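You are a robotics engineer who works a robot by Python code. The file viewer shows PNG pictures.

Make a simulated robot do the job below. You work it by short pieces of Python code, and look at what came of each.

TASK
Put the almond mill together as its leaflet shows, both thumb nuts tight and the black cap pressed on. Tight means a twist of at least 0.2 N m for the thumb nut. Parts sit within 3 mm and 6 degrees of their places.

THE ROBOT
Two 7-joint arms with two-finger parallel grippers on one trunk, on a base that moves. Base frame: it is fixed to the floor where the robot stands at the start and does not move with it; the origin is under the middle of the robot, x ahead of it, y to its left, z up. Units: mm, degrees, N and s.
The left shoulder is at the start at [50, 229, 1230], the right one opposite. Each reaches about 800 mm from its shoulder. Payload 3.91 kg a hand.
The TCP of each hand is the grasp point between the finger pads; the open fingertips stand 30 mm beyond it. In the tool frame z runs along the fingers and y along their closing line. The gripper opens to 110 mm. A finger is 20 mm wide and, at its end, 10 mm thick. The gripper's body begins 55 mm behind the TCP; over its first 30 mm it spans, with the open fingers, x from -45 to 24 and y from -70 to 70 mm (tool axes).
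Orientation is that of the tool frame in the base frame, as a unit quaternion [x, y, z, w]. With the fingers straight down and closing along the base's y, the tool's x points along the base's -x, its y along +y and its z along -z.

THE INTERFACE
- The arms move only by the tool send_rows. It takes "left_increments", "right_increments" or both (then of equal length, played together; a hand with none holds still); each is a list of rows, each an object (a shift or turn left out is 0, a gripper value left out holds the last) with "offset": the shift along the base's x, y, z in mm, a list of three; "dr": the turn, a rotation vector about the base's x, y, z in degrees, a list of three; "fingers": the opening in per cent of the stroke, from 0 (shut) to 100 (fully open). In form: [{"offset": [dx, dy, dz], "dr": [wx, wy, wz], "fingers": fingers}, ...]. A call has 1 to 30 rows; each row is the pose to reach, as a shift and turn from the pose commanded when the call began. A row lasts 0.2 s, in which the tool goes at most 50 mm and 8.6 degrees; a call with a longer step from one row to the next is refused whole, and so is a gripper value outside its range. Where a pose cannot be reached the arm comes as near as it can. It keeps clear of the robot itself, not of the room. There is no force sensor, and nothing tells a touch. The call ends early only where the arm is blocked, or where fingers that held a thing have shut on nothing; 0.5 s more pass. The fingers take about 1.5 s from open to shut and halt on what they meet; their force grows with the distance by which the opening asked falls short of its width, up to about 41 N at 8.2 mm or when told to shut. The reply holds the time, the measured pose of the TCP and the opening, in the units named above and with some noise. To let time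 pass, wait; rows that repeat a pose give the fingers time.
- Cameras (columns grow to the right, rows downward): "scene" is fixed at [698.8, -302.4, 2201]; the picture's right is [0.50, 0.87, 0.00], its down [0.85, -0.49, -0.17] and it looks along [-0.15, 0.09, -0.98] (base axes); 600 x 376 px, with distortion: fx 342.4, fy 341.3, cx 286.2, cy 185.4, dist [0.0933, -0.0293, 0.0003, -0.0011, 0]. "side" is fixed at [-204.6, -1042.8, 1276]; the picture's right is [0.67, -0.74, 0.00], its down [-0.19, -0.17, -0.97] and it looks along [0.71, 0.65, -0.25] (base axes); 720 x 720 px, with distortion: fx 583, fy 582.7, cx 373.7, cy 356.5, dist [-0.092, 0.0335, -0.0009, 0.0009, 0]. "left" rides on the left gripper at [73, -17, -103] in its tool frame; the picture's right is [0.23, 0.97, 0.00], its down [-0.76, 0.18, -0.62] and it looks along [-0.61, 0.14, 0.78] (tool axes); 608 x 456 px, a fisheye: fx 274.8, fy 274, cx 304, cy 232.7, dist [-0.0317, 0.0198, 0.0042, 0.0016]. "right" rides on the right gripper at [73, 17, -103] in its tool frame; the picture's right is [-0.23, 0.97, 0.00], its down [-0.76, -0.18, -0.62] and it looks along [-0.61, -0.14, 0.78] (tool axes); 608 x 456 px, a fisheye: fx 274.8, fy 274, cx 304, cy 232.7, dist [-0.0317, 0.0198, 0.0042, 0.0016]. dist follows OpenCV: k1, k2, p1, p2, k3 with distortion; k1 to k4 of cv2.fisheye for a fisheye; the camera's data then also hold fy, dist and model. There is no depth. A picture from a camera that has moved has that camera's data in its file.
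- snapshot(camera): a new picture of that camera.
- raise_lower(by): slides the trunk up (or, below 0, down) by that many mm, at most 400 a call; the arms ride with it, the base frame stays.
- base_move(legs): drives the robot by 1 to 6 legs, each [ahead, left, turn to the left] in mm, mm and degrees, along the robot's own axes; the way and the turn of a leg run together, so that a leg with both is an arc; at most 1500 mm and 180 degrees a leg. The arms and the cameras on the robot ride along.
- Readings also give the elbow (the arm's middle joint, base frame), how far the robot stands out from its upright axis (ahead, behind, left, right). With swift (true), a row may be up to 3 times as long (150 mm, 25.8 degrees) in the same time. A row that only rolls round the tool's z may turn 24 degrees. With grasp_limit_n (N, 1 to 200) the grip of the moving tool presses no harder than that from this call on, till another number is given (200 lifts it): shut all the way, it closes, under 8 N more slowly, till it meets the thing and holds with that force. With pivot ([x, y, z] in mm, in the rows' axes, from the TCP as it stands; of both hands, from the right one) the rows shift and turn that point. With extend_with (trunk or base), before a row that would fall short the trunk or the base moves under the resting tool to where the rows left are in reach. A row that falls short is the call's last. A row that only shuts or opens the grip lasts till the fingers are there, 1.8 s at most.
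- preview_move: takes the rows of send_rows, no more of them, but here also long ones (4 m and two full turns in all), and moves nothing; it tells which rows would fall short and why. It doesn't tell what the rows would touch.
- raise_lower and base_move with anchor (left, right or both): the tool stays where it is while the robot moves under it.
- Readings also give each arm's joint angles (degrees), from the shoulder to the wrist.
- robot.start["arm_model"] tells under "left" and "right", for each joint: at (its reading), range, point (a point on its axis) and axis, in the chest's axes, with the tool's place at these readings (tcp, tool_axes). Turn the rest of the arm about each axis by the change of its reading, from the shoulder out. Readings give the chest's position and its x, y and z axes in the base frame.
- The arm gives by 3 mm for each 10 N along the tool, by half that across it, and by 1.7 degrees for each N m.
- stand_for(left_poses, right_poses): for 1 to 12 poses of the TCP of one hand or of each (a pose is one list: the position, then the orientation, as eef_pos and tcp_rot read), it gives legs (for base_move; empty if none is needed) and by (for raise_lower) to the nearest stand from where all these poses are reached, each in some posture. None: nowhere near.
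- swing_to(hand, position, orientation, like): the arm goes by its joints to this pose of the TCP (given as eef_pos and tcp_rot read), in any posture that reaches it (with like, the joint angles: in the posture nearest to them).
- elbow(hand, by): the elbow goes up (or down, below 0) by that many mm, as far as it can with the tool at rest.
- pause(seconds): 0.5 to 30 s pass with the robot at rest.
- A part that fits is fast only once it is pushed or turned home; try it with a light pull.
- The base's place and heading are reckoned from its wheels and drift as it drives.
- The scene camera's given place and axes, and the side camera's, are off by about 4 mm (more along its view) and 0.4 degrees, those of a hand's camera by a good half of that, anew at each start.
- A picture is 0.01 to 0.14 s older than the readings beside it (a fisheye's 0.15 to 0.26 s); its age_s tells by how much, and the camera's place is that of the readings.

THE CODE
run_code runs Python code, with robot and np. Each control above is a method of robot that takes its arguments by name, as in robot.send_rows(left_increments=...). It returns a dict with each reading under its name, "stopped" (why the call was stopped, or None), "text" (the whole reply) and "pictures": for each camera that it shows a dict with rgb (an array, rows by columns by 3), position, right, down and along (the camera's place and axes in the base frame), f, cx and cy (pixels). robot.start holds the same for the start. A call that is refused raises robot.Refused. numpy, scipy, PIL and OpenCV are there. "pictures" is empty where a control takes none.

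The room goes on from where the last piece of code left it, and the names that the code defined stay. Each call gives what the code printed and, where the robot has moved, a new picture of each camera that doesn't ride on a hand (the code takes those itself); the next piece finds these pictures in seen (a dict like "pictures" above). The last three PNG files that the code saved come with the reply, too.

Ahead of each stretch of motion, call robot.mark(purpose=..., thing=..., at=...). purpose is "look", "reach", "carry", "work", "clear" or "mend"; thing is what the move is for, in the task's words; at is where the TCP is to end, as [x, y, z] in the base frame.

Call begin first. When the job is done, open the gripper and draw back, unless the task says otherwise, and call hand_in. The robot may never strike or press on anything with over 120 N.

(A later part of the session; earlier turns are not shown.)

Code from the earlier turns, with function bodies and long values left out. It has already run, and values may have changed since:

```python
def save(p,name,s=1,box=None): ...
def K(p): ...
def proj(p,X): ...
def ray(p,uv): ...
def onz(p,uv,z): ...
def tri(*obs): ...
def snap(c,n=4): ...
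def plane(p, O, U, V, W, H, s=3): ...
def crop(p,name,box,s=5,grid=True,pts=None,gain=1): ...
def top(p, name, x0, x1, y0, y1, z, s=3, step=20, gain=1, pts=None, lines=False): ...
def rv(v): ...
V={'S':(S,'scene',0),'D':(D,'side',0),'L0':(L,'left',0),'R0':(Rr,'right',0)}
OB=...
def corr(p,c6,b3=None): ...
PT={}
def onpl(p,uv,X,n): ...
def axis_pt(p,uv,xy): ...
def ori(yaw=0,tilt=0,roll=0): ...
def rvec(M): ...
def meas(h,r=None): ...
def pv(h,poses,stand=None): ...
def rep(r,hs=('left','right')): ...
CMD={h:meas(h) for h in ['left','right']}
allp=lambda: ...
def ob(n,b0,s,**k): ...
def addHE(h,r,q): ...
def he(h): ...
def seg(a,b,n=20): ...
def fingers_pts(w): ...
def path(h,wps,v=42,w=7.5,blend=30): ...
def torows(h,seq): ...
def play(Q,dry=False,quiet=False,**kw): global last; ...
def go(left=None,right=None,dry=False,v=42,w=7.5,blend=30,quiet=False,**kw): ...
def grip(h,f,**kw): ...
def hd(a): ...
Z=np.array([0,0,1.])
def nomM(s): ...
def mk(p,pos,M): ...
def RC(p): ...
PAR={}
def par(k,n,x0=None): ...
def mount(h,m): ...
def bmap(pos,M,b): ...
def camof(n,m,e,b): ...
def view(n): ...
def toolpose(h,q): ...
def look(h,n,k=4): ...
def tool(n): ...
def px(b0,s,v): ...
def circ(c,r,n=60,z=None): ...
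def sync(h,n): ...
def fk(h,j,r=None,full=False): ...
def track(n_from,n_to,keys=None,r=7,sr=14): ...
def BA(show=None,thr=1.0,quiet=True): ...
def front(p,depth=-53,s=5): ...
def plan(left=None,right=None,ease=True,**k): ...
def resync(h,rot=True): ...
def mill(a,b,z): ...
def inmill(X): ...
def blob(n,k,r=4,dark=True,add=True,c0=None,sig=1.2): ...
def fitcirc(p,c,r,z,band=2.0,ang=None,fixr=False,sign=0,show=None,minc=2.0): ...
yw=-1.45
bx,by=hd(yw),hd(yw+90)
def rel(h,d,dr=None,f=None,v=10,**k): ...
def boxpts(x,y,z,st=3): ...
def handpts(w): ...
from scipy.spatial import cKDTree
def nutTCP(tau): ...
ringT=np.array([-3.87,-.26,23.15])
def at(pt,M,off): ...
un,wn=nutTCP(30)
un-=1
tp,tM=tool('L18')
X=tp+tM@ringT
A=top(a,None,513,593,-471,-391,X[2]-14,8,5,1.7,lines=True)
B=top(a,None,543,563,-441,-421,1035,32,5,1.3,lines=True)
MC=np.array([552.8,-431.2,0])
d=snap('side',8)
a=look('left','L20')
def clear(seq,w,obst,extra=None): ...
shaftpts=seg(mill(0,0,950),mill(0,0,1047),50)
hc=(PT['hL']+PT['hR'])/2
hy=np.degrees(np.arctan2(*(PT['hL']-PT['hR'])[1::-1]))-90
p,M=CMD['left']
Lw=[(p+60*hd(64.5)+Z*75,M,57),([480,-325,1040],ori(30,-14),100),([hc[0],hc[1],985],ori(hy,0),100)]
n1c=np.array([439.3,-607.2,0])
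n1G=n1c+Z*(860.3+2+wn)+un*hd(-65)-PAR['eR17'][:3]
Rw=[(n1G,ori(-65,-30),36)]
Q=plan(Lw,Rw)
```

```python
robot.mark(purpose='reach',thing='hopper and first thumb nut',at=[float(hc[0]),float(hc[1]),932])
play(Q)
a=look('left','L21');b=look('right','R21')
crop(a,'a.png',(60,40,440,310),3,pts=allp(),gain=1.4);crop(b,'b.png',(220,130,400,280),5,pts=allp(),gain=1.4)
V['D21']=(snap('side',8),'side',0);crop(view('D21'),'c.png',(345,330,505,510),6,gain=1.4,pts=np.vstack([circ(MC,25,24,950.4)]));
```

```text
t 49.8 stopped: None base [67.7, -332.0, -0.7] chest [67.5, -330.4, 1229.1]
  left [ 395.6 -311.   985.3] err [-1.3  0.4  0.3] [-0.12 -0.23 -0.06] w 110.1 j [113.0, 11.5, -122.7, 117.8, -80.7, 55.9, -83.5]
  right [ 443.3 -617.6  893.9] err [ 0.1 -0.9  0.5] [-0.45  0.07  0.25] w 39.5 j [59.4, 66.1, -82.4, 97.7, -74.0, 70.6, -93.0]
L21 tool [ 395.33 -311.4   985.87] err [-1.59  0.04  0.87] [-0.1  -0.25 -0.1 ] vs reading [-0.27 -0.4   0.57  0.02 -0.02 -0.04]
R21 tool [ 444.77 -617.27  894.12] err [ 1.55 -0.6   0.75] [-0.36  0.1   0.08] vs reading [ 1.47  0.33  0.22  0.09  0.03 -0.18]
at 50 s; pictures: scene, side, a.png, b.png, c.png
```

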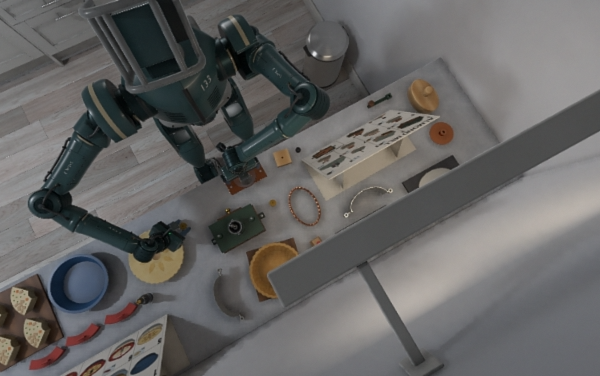

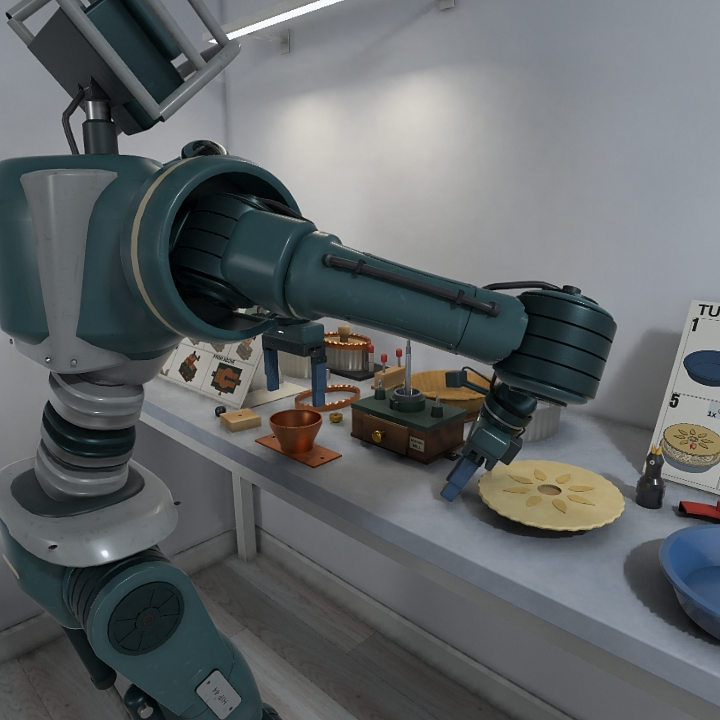

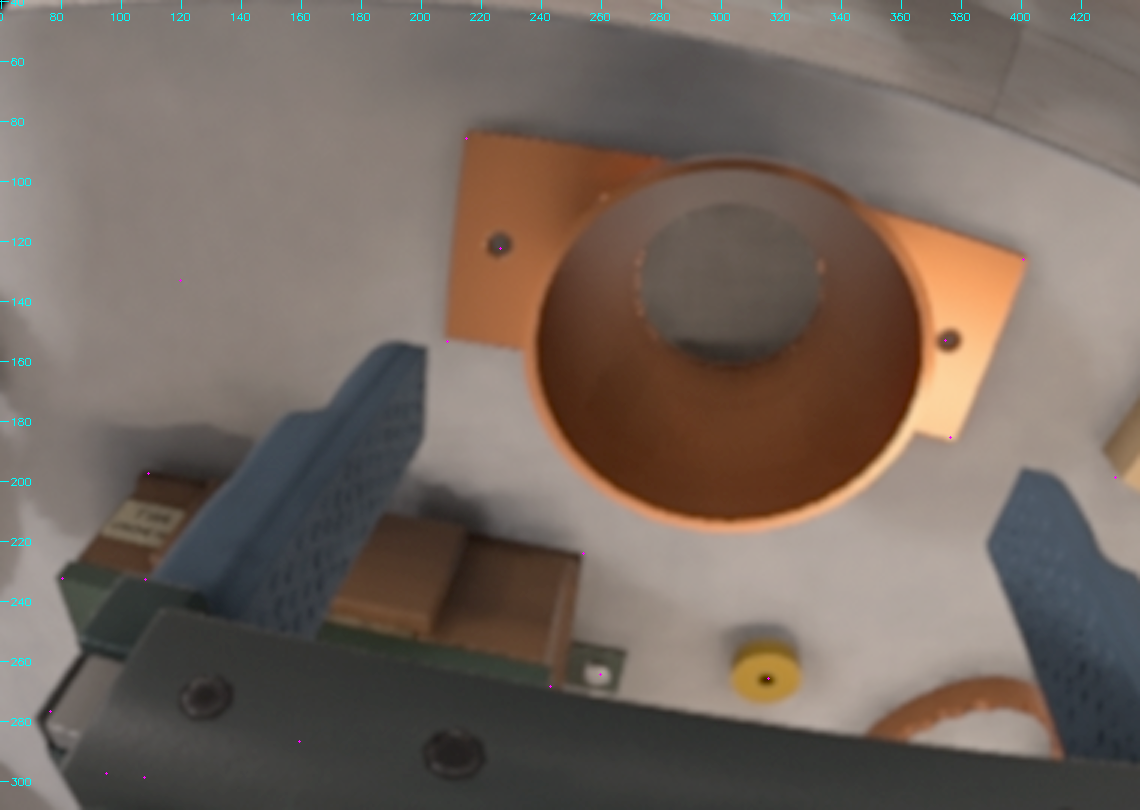

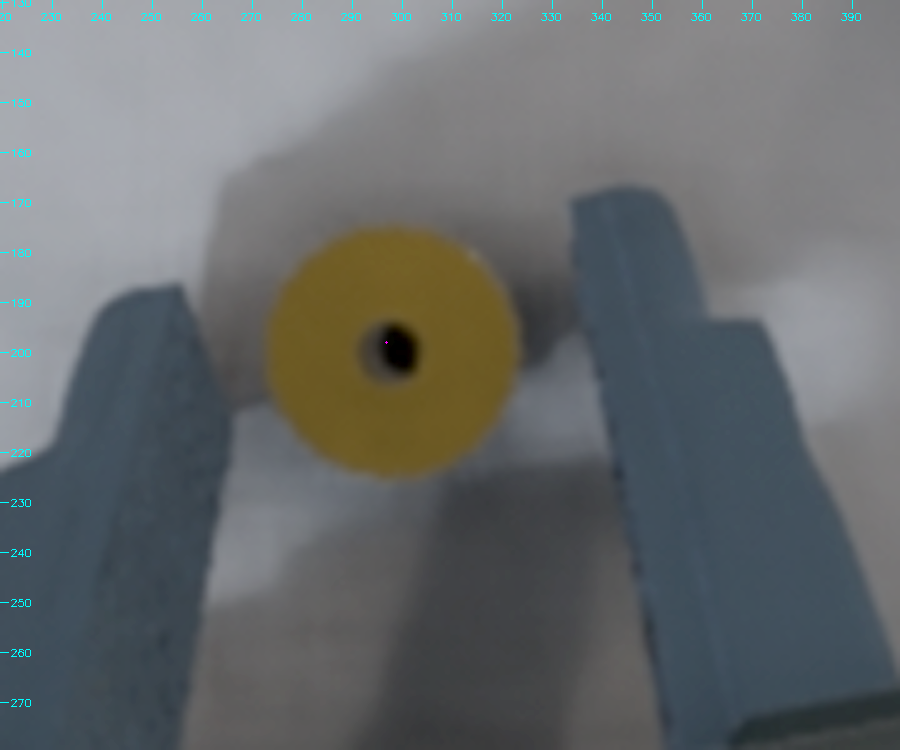

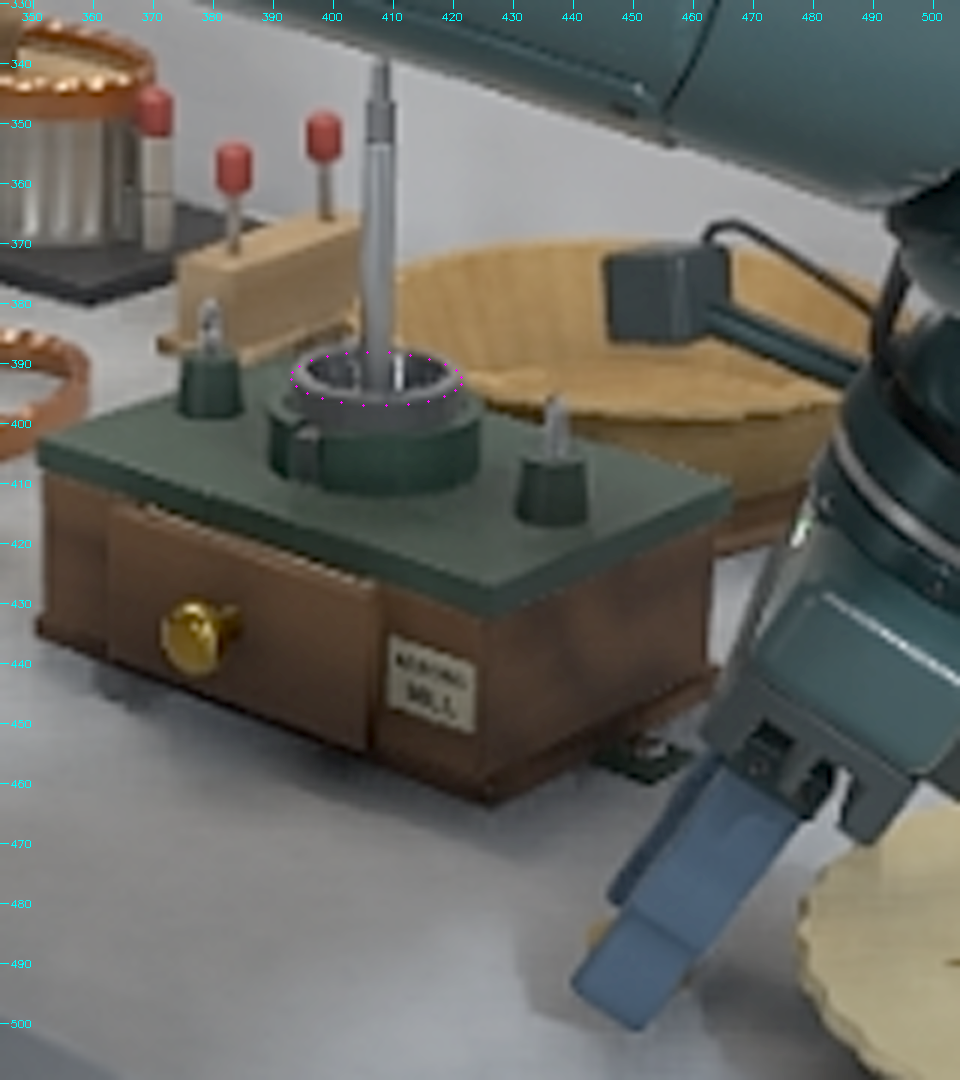

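```python
ob('L21',(60,40),3,hR=(499,243.5),hL=(948.5,340),n2=(766.5,679),hFR=(467,133),hBR=(445,337),hFL=(1028,258),hBL=(952,442),scL=(597,674),bFL=(584,553),FR=(57,577))
BA(['hL','hR','n2'])
a=view('L21');print(PAR['eL21'].round(2));hc=(PT['hL']+PT['hR'])/2
for z in (914,917,920): fitcirc(a,hc,42.8,z,sign=1,band=2.5)
fitcirc(a,hc,45,917,ang=[(-90,90)])
for k in('hL','hR'): fitcirc(a,PT[k],3.6,hc[2],band=1.2,sign=1)
fitcirc(view('R9'),PT['hR'],3.6,hc[2],band=2,sign=1)
resync('left',False)
go(left=[(np.r_[hc[:2],931]-PAR['eL21'][:3],ori(hy,0))],v=20)
play({'left':[CMD['left']+(0,)],'right':[CMD['right']+(0,)]},grasp_limit_n=24)
a=look('left','L22');b=look('right','R22')
crop(a,'a.png',(160,60,460,300),4,pts=allp(),gain=1.4);crop(b,'b.png',(220,130,400,280),5,pts=allp(),gain=1.4);
```

```text
cost 251.4
D rms 0.29 {'wFR': [-1.2, 0.5]}
L0 rms 0.55 {'FL': [-2.3, 1.4], 'sR': [-1.5, 0.5]}
b0 [-1.19 -3.33 -0.47] [0.69 0.62 0.08]
fg [-0.76  0.8  -0.92] [0.11 0.17 0.69]
mleft [-1.75  1.25  2.66 -0.25 -0.13  0.17] [0.4  0.29 0.75 0.08 0.1  0.08]
mright [-2.72  2.5   7.16 -0.18 -0.12 -0.03] [0.36 0.24 0.7  0.07 0.1  0.07]
mscene [ 0.33  0.97 -2.45 -0.2   0.2  -0.18] [3.5  3.51 2.95 0.15 0.15 0.15]
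mside [-1.66  3.5   1.83 -0.07 -0.02 -0.12] [2.25 2.48 1.52 0.14 0.12 0.1 ]
hL [ 397.9 -245.5  863.1] [0.3 0.3 0.7]
hR [ 395.5 -377.2  863.1] [0.3 0.2 0.7]
n2 [ 535.3 -267.5  873.2] [0.4 0.3 0.7]
[ 0.72 -0.36 -0.58 -0.05 -0.02  0.15]
circle [ 398.02 -310.89] r 44.10 z 914 n 74 / 90 mad 0.10
circle [ 396.74 -311.16] r 43.32 z 917 n 75 / 90 mad 0.10
circle [ 395.44 -311.42] r 42.55 z 920 n 77 / 90 mad 0.10
circle [ 396.86 -311.15] r 43.25 z 917 n 45 / 45 mad 0.02
circle [ 397.96 -245.19] r 3.63 z 863.1 n 90 / 90 mad 0.09
circle [ 395.54 -377.24] r 3.65 z 863.1 n 90 / 90 mad 0.11
circle [ 395.58 -377.32] r 3.98 z 863.1 n 90 / 90 mad 0.00
t 51.3 stopped: None base [67.7, -332.0, -0.7] chest [67.5, -330.4, 1228.7]
  left [ 395.2 -311.2  930.9] err [-0.8 -0.2 -0.7] [-0.12 -0.23 -0.06] w 110.1 j [107.3, 8.1, -128.3, 114.8, -87.9, 50.8, -80.1]
t 52.5 stopped: None base [67.7, -332.0, -0.7] chest [67.5, -330.4, 1228.7]
  left [ 395.2 -311.1  930.9] err [-0.8 -0.1 -0.7] [-0.12 -0.23 -0.06] w 91.8 j [107.3, 8.1, -128.3, 114.9, -87.9, 50.8, -80.1]
  right [ 443.4 -617.8  894. ] err [ 0.2 -1.1  0.6] [-0.45  0.07  0.25] w 24.1 j [59.5, 66.2, -82.4, 97.8, -74.0, 70.7, -92.9]
L22 tool [ 396.25 -310.72  930.46] err [ 0.29  0.29 -1.12] [-0.01 -0.09 -0.07] vs reading [ 1.05  0.38 -0.44  0.1   0.13 -0.  ]
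R22 tool [ 444.65 -617.35  894.23] err [ 1.43 -0.68  0.85] [-0.38  0.1   0.07] vs reading [ 1.25  0.45  0.23  0.08  0.03 -0.19]
at 53 s; pictures: scene, side, a.png, b.png
```

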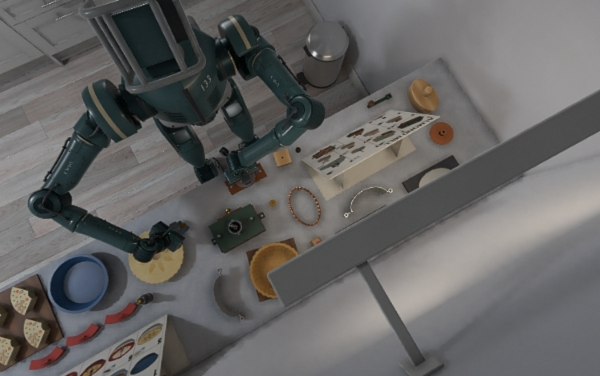

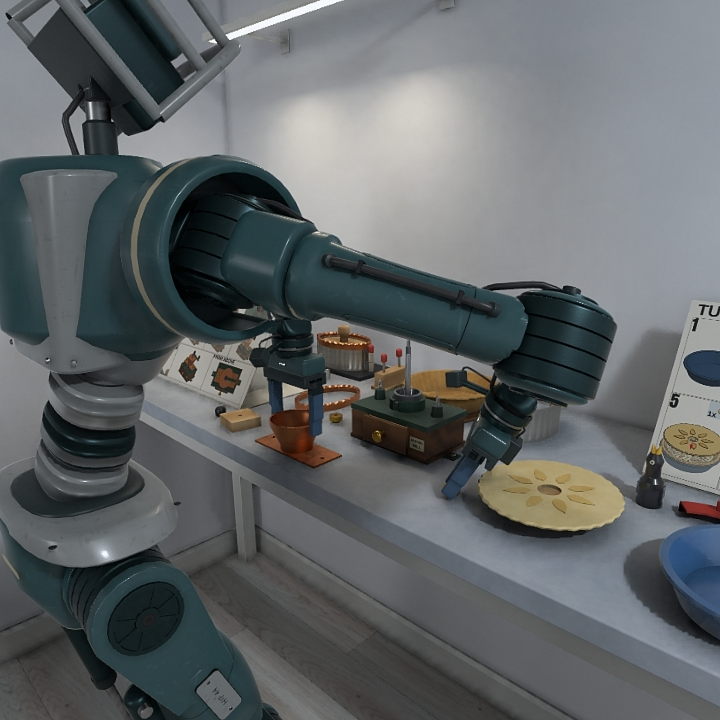

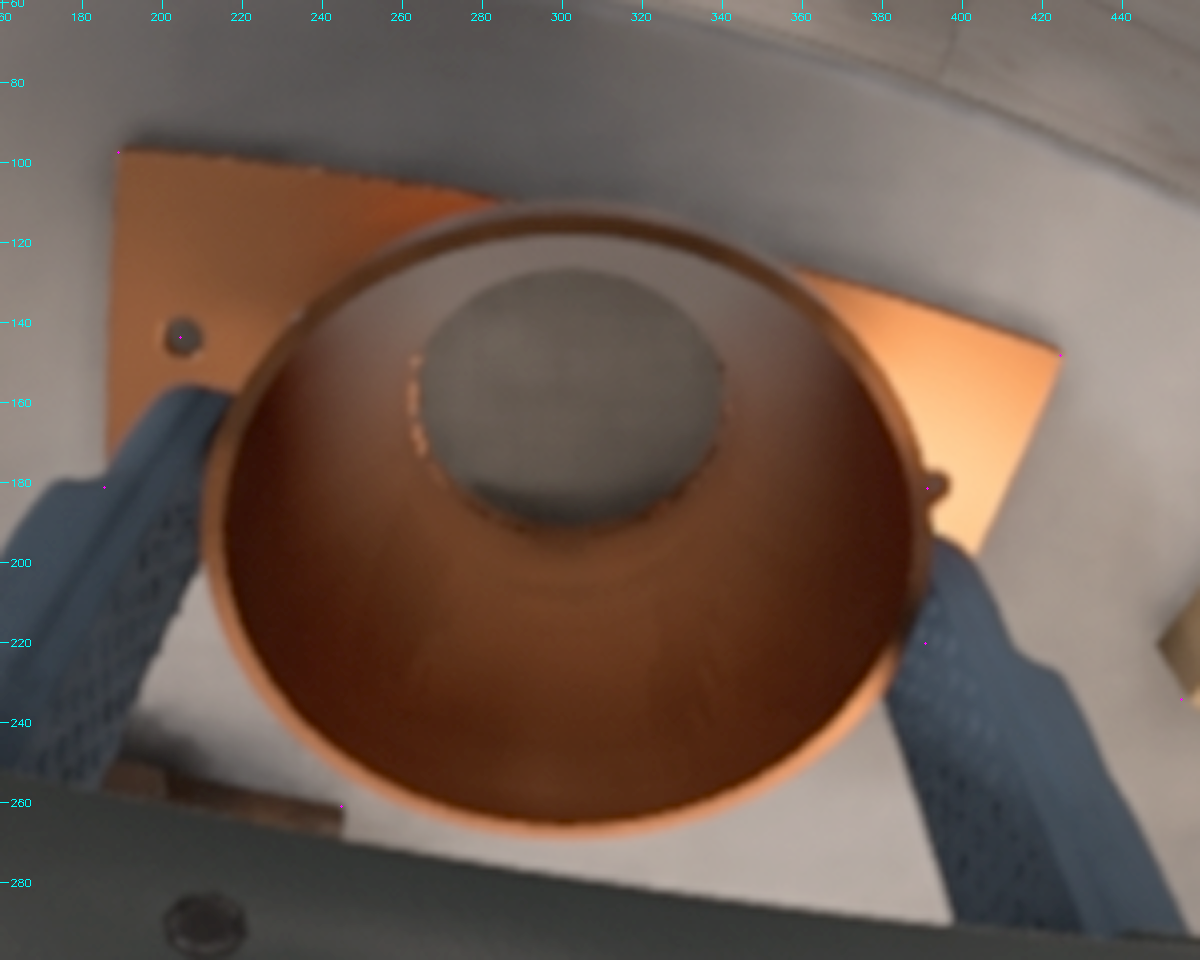

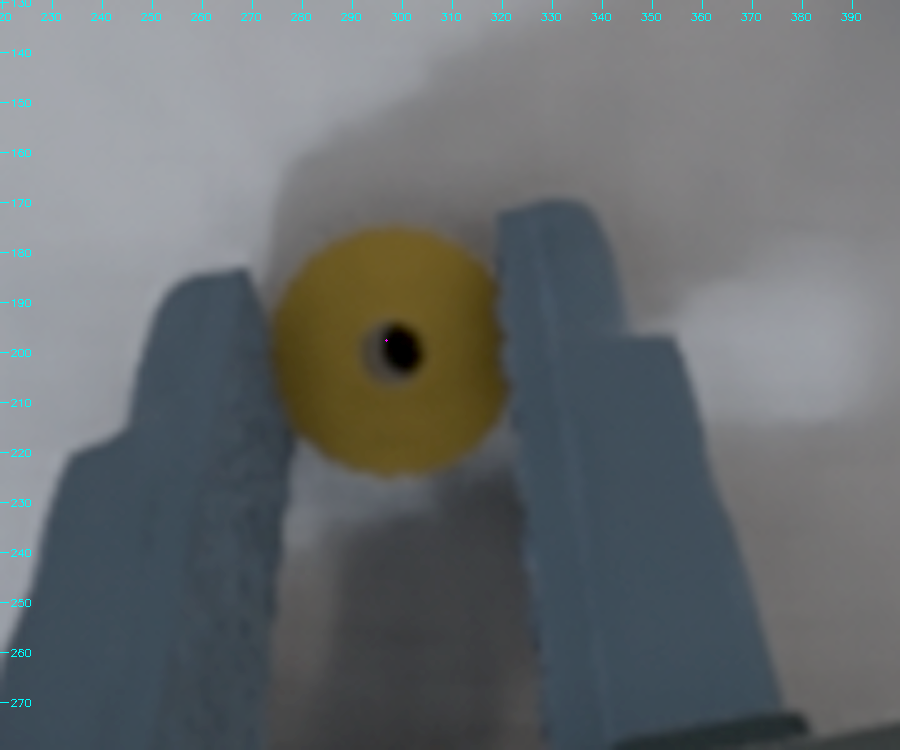

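```python
p,M=CMD['left'];Mh=ori(yw+.05,-.2)
Lw=[(p+Z*25,M,None,25),(p+[15,-10,190],M),(mill(-40,28,1140),Mh),(mill(0,0,1134),Mh,None,30),(mill(0,0,1036),Mh,None,28)]
p,M=CMD['right']
Rw=[(p+Z*95,M),([552,-598,1000],ori(-50,-30))]
Q=plan(Lw,Rw,blend=22)
fl=boxpts((-32,32),(-80,80),(68,70.3),2);fl=fl[np.hypot(fl[:,0],fl[:,1])>25.5]
print(clear(Q['left'],92,shaftpts,fl))
if play(Q,dry=True):
    robot.mark(purpose='carry',thing='hopper',at=mill(0,0,1014).tolist())
    play(Q)
    a=look('left','L23');b=look('right','R23')
    crop(a,'a.png',(130,40,480,300),4,pts=allp(),gain=1.4);crop(b,'b.png',(180,0,520,260),4,pts=allp(),gain=1.4)
    d=snap('side',8);crop(d,'c.png',(345,330,475,440),8,gain=1.4);
```

```text
[123 123 122 122 120 119 119 121 123 122 121 120 118 114 111 107  96  86  76  67  57  48  40  32  26  22  20  20  18  19  23  22  24  25  25  25  25  25  25
  25  25  25  25  25  25  25  25  25  25]
17 rows: every row is in reach
t 56.1 stopped: None base [67.7, -332.0, -0.7] chest [67.7, -330.4, 1228.9]
  left [ 553.6 -431.7 1036.1] err [ 0.8 -0.5  0.1] [-0.   -0.09  0.25] w 91.7 j [104.3, -9.2, -114.1, 61.8, -64.3, 74.7, -115.9]
  right [ 550.8 -596.7 1000.3] err [-1.2  1.3  0.3] [-0.38  0.   -0.25] w 24.1 j [76.4, 46.9, -79.4, 73.1, -70.4, 95.9, -104.1]
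L23 tool [ 552.61 -430.5  1035.2 ] err [-0.19  0.7  -0.8 ] [ 0.01 -0.09  0.27] vs reading [-0.99  1.2  -0.9   0.01 -0.    0.02]
R23 tool [ 551.77 -596.66 1001.33] err [-0.23  1.34  1.33] [-0.4   0.04 -0.16] vs reading [ 0.97  0.04  1.03 -0.02  0.04  0.1 ]
at 56 s; pictures: scene, side, a.png, b.png, c.png
```

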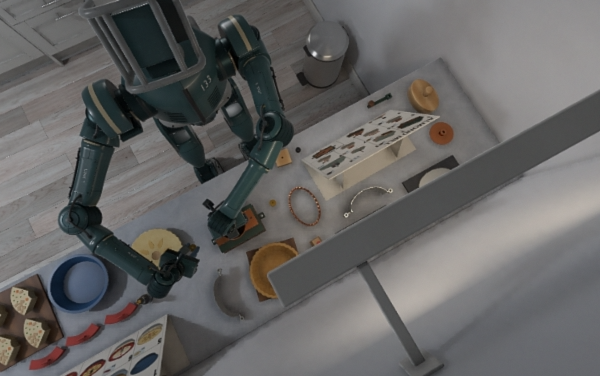

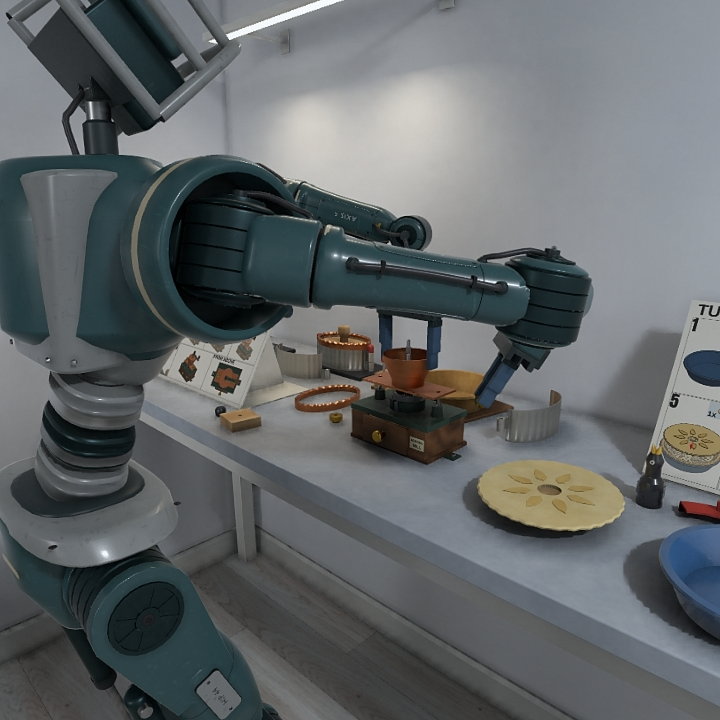

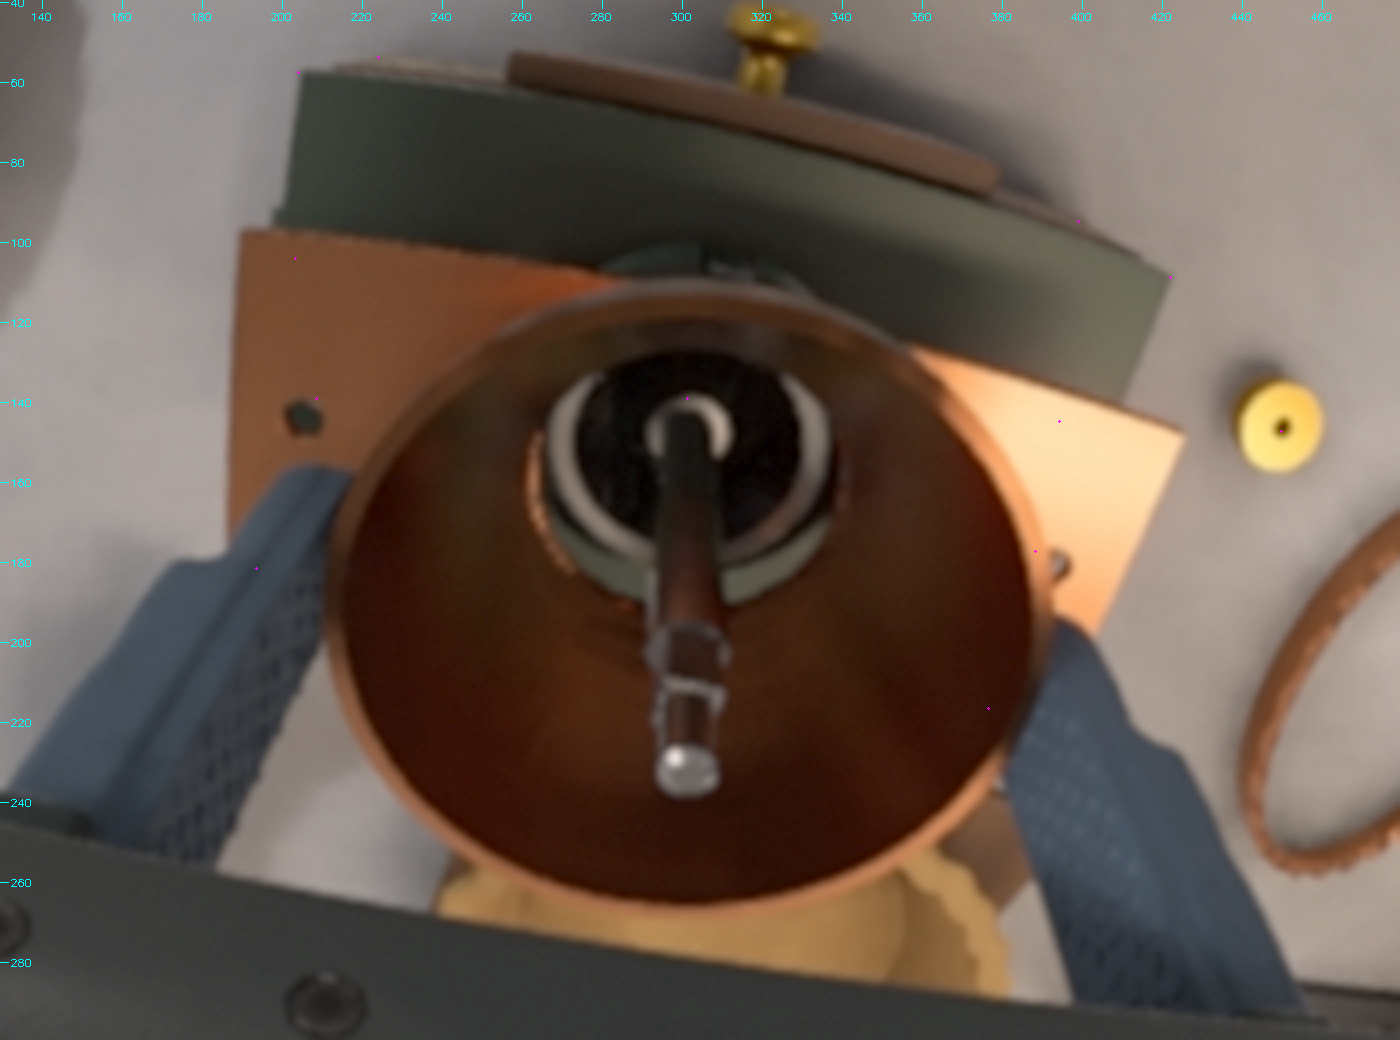

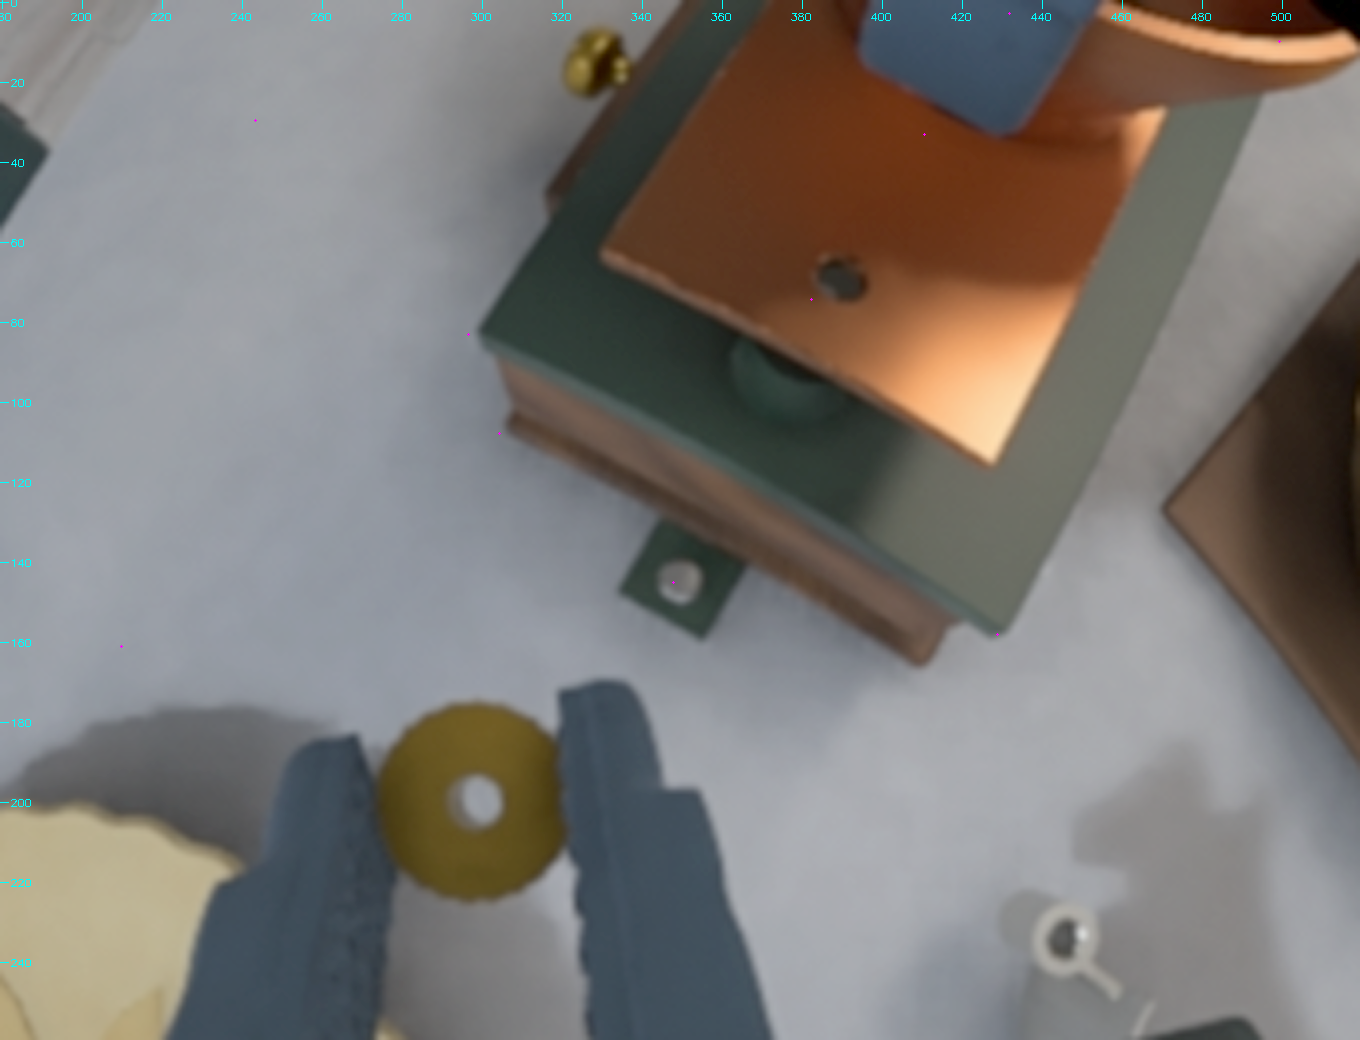

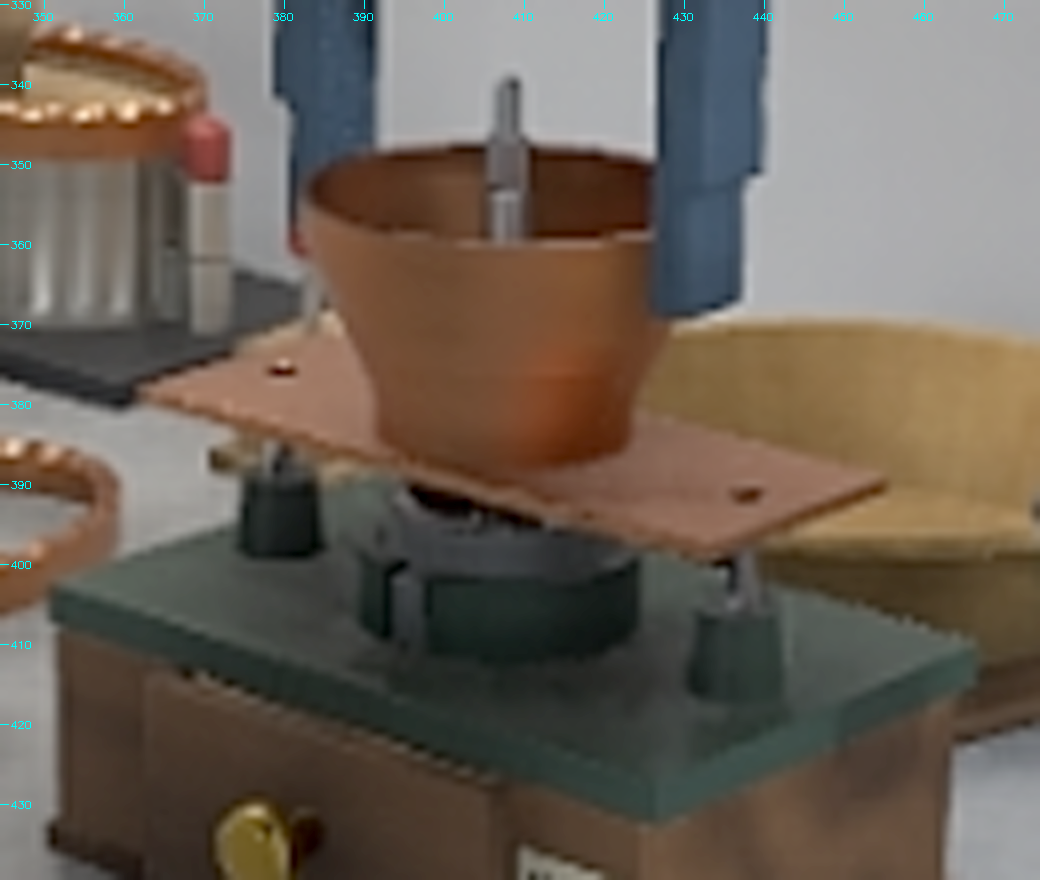

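```python
V['D23']=(d,'side',0)
ob('L23',(130,40),4,FR=(302,70),FL=(1173,274),n2=(1283,427),xR=(303,418),xFR=(241,231),xFL=(1187,434))
ob('R23',(180,0),4,FR=(479,329),BR=(1006,630),scR=(680,581),xR=(839,279),xFR=(600,250),xBR=(996,463),bFR=(505,431))
ob('D23',(345,330),8,xR=(746,494),xFR=(709,552),xBR=(888,482),xFL=(134,388))
BA(['xR','xFR','xBR','xFL','sR','sL'])
print(PAR['eL23'].round(2),PAR['eR23'].round(2))
a=view('L23');zf=tool('L23')[0][2]-(930.4-863.1);print(zf)
fitcirc(a,PT['xR'],3.65,zf,band=1.2,fixr=True);fitcirc(view('R23'),PT['xR'],3.8,zf,band=1.2)
cL,_=fitcirc(a,PT['xR']+132*by,3.65,zf,band=1.2,fixr=True,ang=[(30,170)],sign=1)
fitcirc(a,MC,24.9,951.5,band=1.2,ang=[(20,130),(230,340)],sign=-1)
print(onz(a,OB['L23']['xFR'],zf),onz(a,OB['L23']['xFL'],zf),PT['hFR']-PT['hR'],PT['hFL']-PT['hL'])
print(axis_pt(view('D23'),px((345,330),8,(283,370)),PT['sL'][:2]),axis_pt(view('D23'),OB['D']['sL'],PT['sL'][:2]))
```

```text
cost 269.5
D rms 0.29 {'wFR': [-1.2, 0.5]}
L0 rms 0.55 {'FL': [-2.3, 1.4], 'sR': [-1.5, 0.5]}
b0 [-1.16 -3.24 -0.46] [0.69 0.62 0.08]
fg [-0.77  0.75 -1.3 ] [0.11 0.17 0.65]
mleft [-1.82  1.29  2.41 -0.25 -0.13  0.18] [0.39 0.27 0.7  0.08 0.1  0.07]
mright [-2.86  2.48  6.87 -0.17 -0.1  -0.04] [0.36 0.24 0.66 0.07 0.1  0.07]
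mscene [ 0.36  0.91 -2.71 -0.2   0.2  -0.19] [3.5  3.51 2.93 0.15 0.15 0.15]
mside [-1.93  2.86  1.68 -0.08 -0.01 -0.14] [2.24 2.44 1.49 0.14 0.12 0.09]
xR [ 552.3 -497.   968.3] [0.4 0.4 0.8]
xFR [ 520.4 -510.1  967.9] [0.4 0.4 0.8]
xBR [ 585.  -509.5  965.6] [0.5 0.7 1.3]
xFL [ 523.3 -349.   967.2] [0.6 0.9 1.4]
sR [ 550.8 -496.6  960.2] [0.3 0.3 0.6]
sL [ 554.5 -365.1  960.5] [0.4 0.3 0.7]
[-0.4   0.62 -0.3   0.03 -0.04 -0.08] [-0.08 -0.87  0.07 -0.04  0.06  0.05]
968.4961603072397
circle [ 552.25 -496.92] r 3.65 z 968.5 n 90 / 90 mad 0.20
circle [ 552.96 -496.79] r 3.72 z 968.5 n 83 / 90 mad 0.02
circle [ 554.39 -364.71] r 3.65 z 968.5 n 35 / 35 mad 0.01
circle [ 553.84 -431.03] r 24.77 z 951.5 n 49 / 56 mad 0.10
[ 520.54760789 -509.83153996  968.49616031] [ 523.08036873 -349.80089742  968.49616031] [-31.15249682 -13.25261075  -0.9356859 ] [-31.15399012  14.85357759  -0.82628994]
(-0.1, np.float64(968.1)) (0.7, np.float64(961.0))
at 56 s; pictures: none, as the robot has not moved
```

```python
p,M=CMD['left'];M=rv([0,0,-.6])@M
go(left=[(p+[-.8,.1,-2],M),(p+[-.8,.1,-10.5],M)],v=3.5,blend=0)
a=look('left','L24');b=look('right','R24')
crop(a,'a.png',(130,40,480,300),3,gain=1.4);crop(b,'b.png',(280,0,520,180),4,gain=1.4);
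```

```text
t 57.4 stopped: None base [67.7, -332.0, -0.7] chest [67.7, -330.4, 1228.9]
  left [ 552.5 -431.7 1024.8] err [ 0.5 -0.6 -0.7] [ 0.11 -0.09  0.28] w 91.7 j [103.2, -9.4, -114.6, 61.8, -65.0, 73.8, -116.1]
L24 tool [ 553.41 -431.19 1024.21] err [ 1.41 -0.09 -1.29] [ 0.06 -0.13  0.31] vs reading [ 0.91  0.51 -0.59 -0.05 -0.04  0.03]
R24 tool [ 551.45 -596.9  1000.75] err [-0.55  1.1   0.75] [-0.38  0.01 -0.21] vs reading [ 0.45 -0.2   0.65 -0.    0.01  0.04]
at 57 s; pictures: scene, side, a.png, b.png
```

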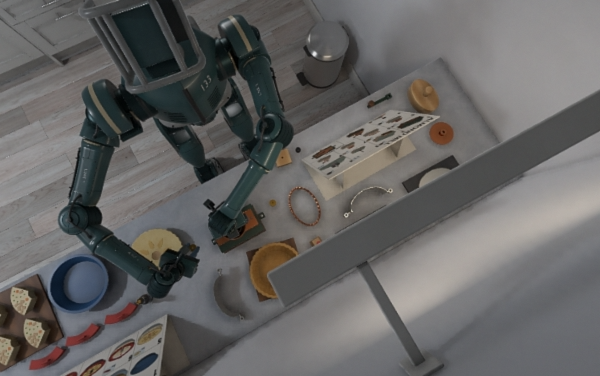

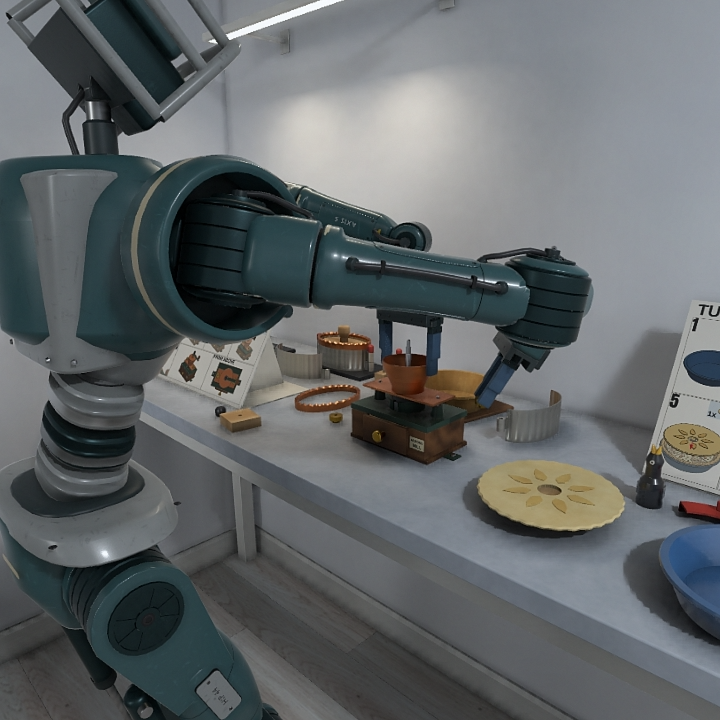

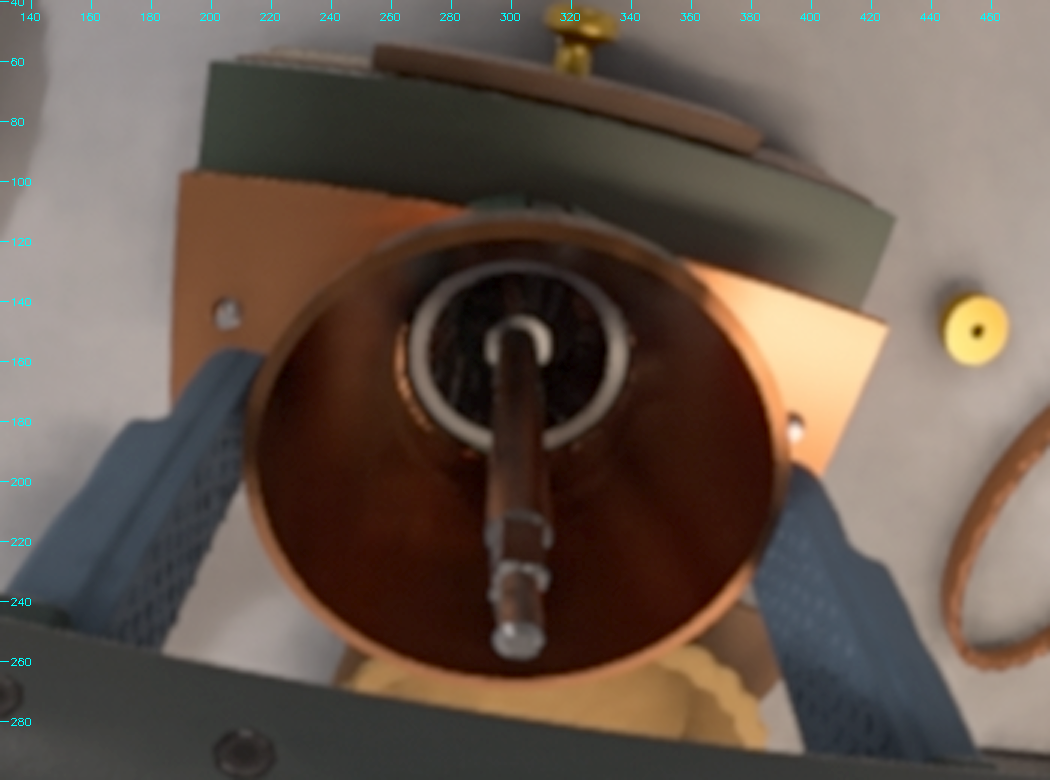

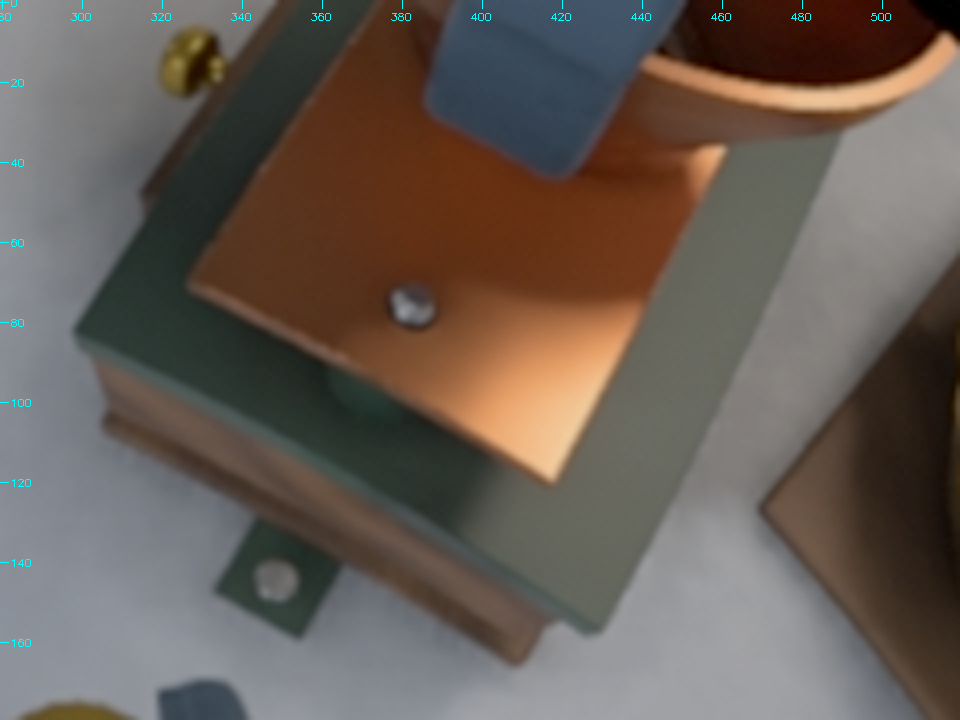

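```python
rel('left',[-.2,.1,-13],v=5)
a=look('left','L25');b=look('right','R25')
crop(a,'a.png',(130,40,480,300),3,gain=1.4);crop(b,'b.png',(280,0,520,180),4,gain=1.4);
d=snap('side',8);crop(d,'c.png',(345,330,475,440),8,gain=1.4);
```

```text
t 58.7 stopped: None base [67.7, -332.0, -0.7] chest [67.1, -330.4, 1229.0]
  left [ 551.6 -431.2 1015. ] err [-0.2 -0.2  2.5] [-0.12 -0.31  0.28] w 91.7 j [102.2, -9.4, -115.1, 62.1, -65.7, 72.7, -115.9]
L25 tool [ 551.52 -432.17 1015.03] err [-0.28 -1.17  2.53] [-0.17 -0.19  0.34] vs reading [-0.08 -0.97  0.03 -0.05  0.12  0.06]
R25 tool [ 551.05 -597.   1001.04] err [-0.95  1.    1.04] [-0.38 -0.04 -0.22] vs reading [ 0.55 -0.2   0.74 -0.   -0.04  0.03]
at 59 s; pictures: scene, side, a.png, b.png, c.png
```

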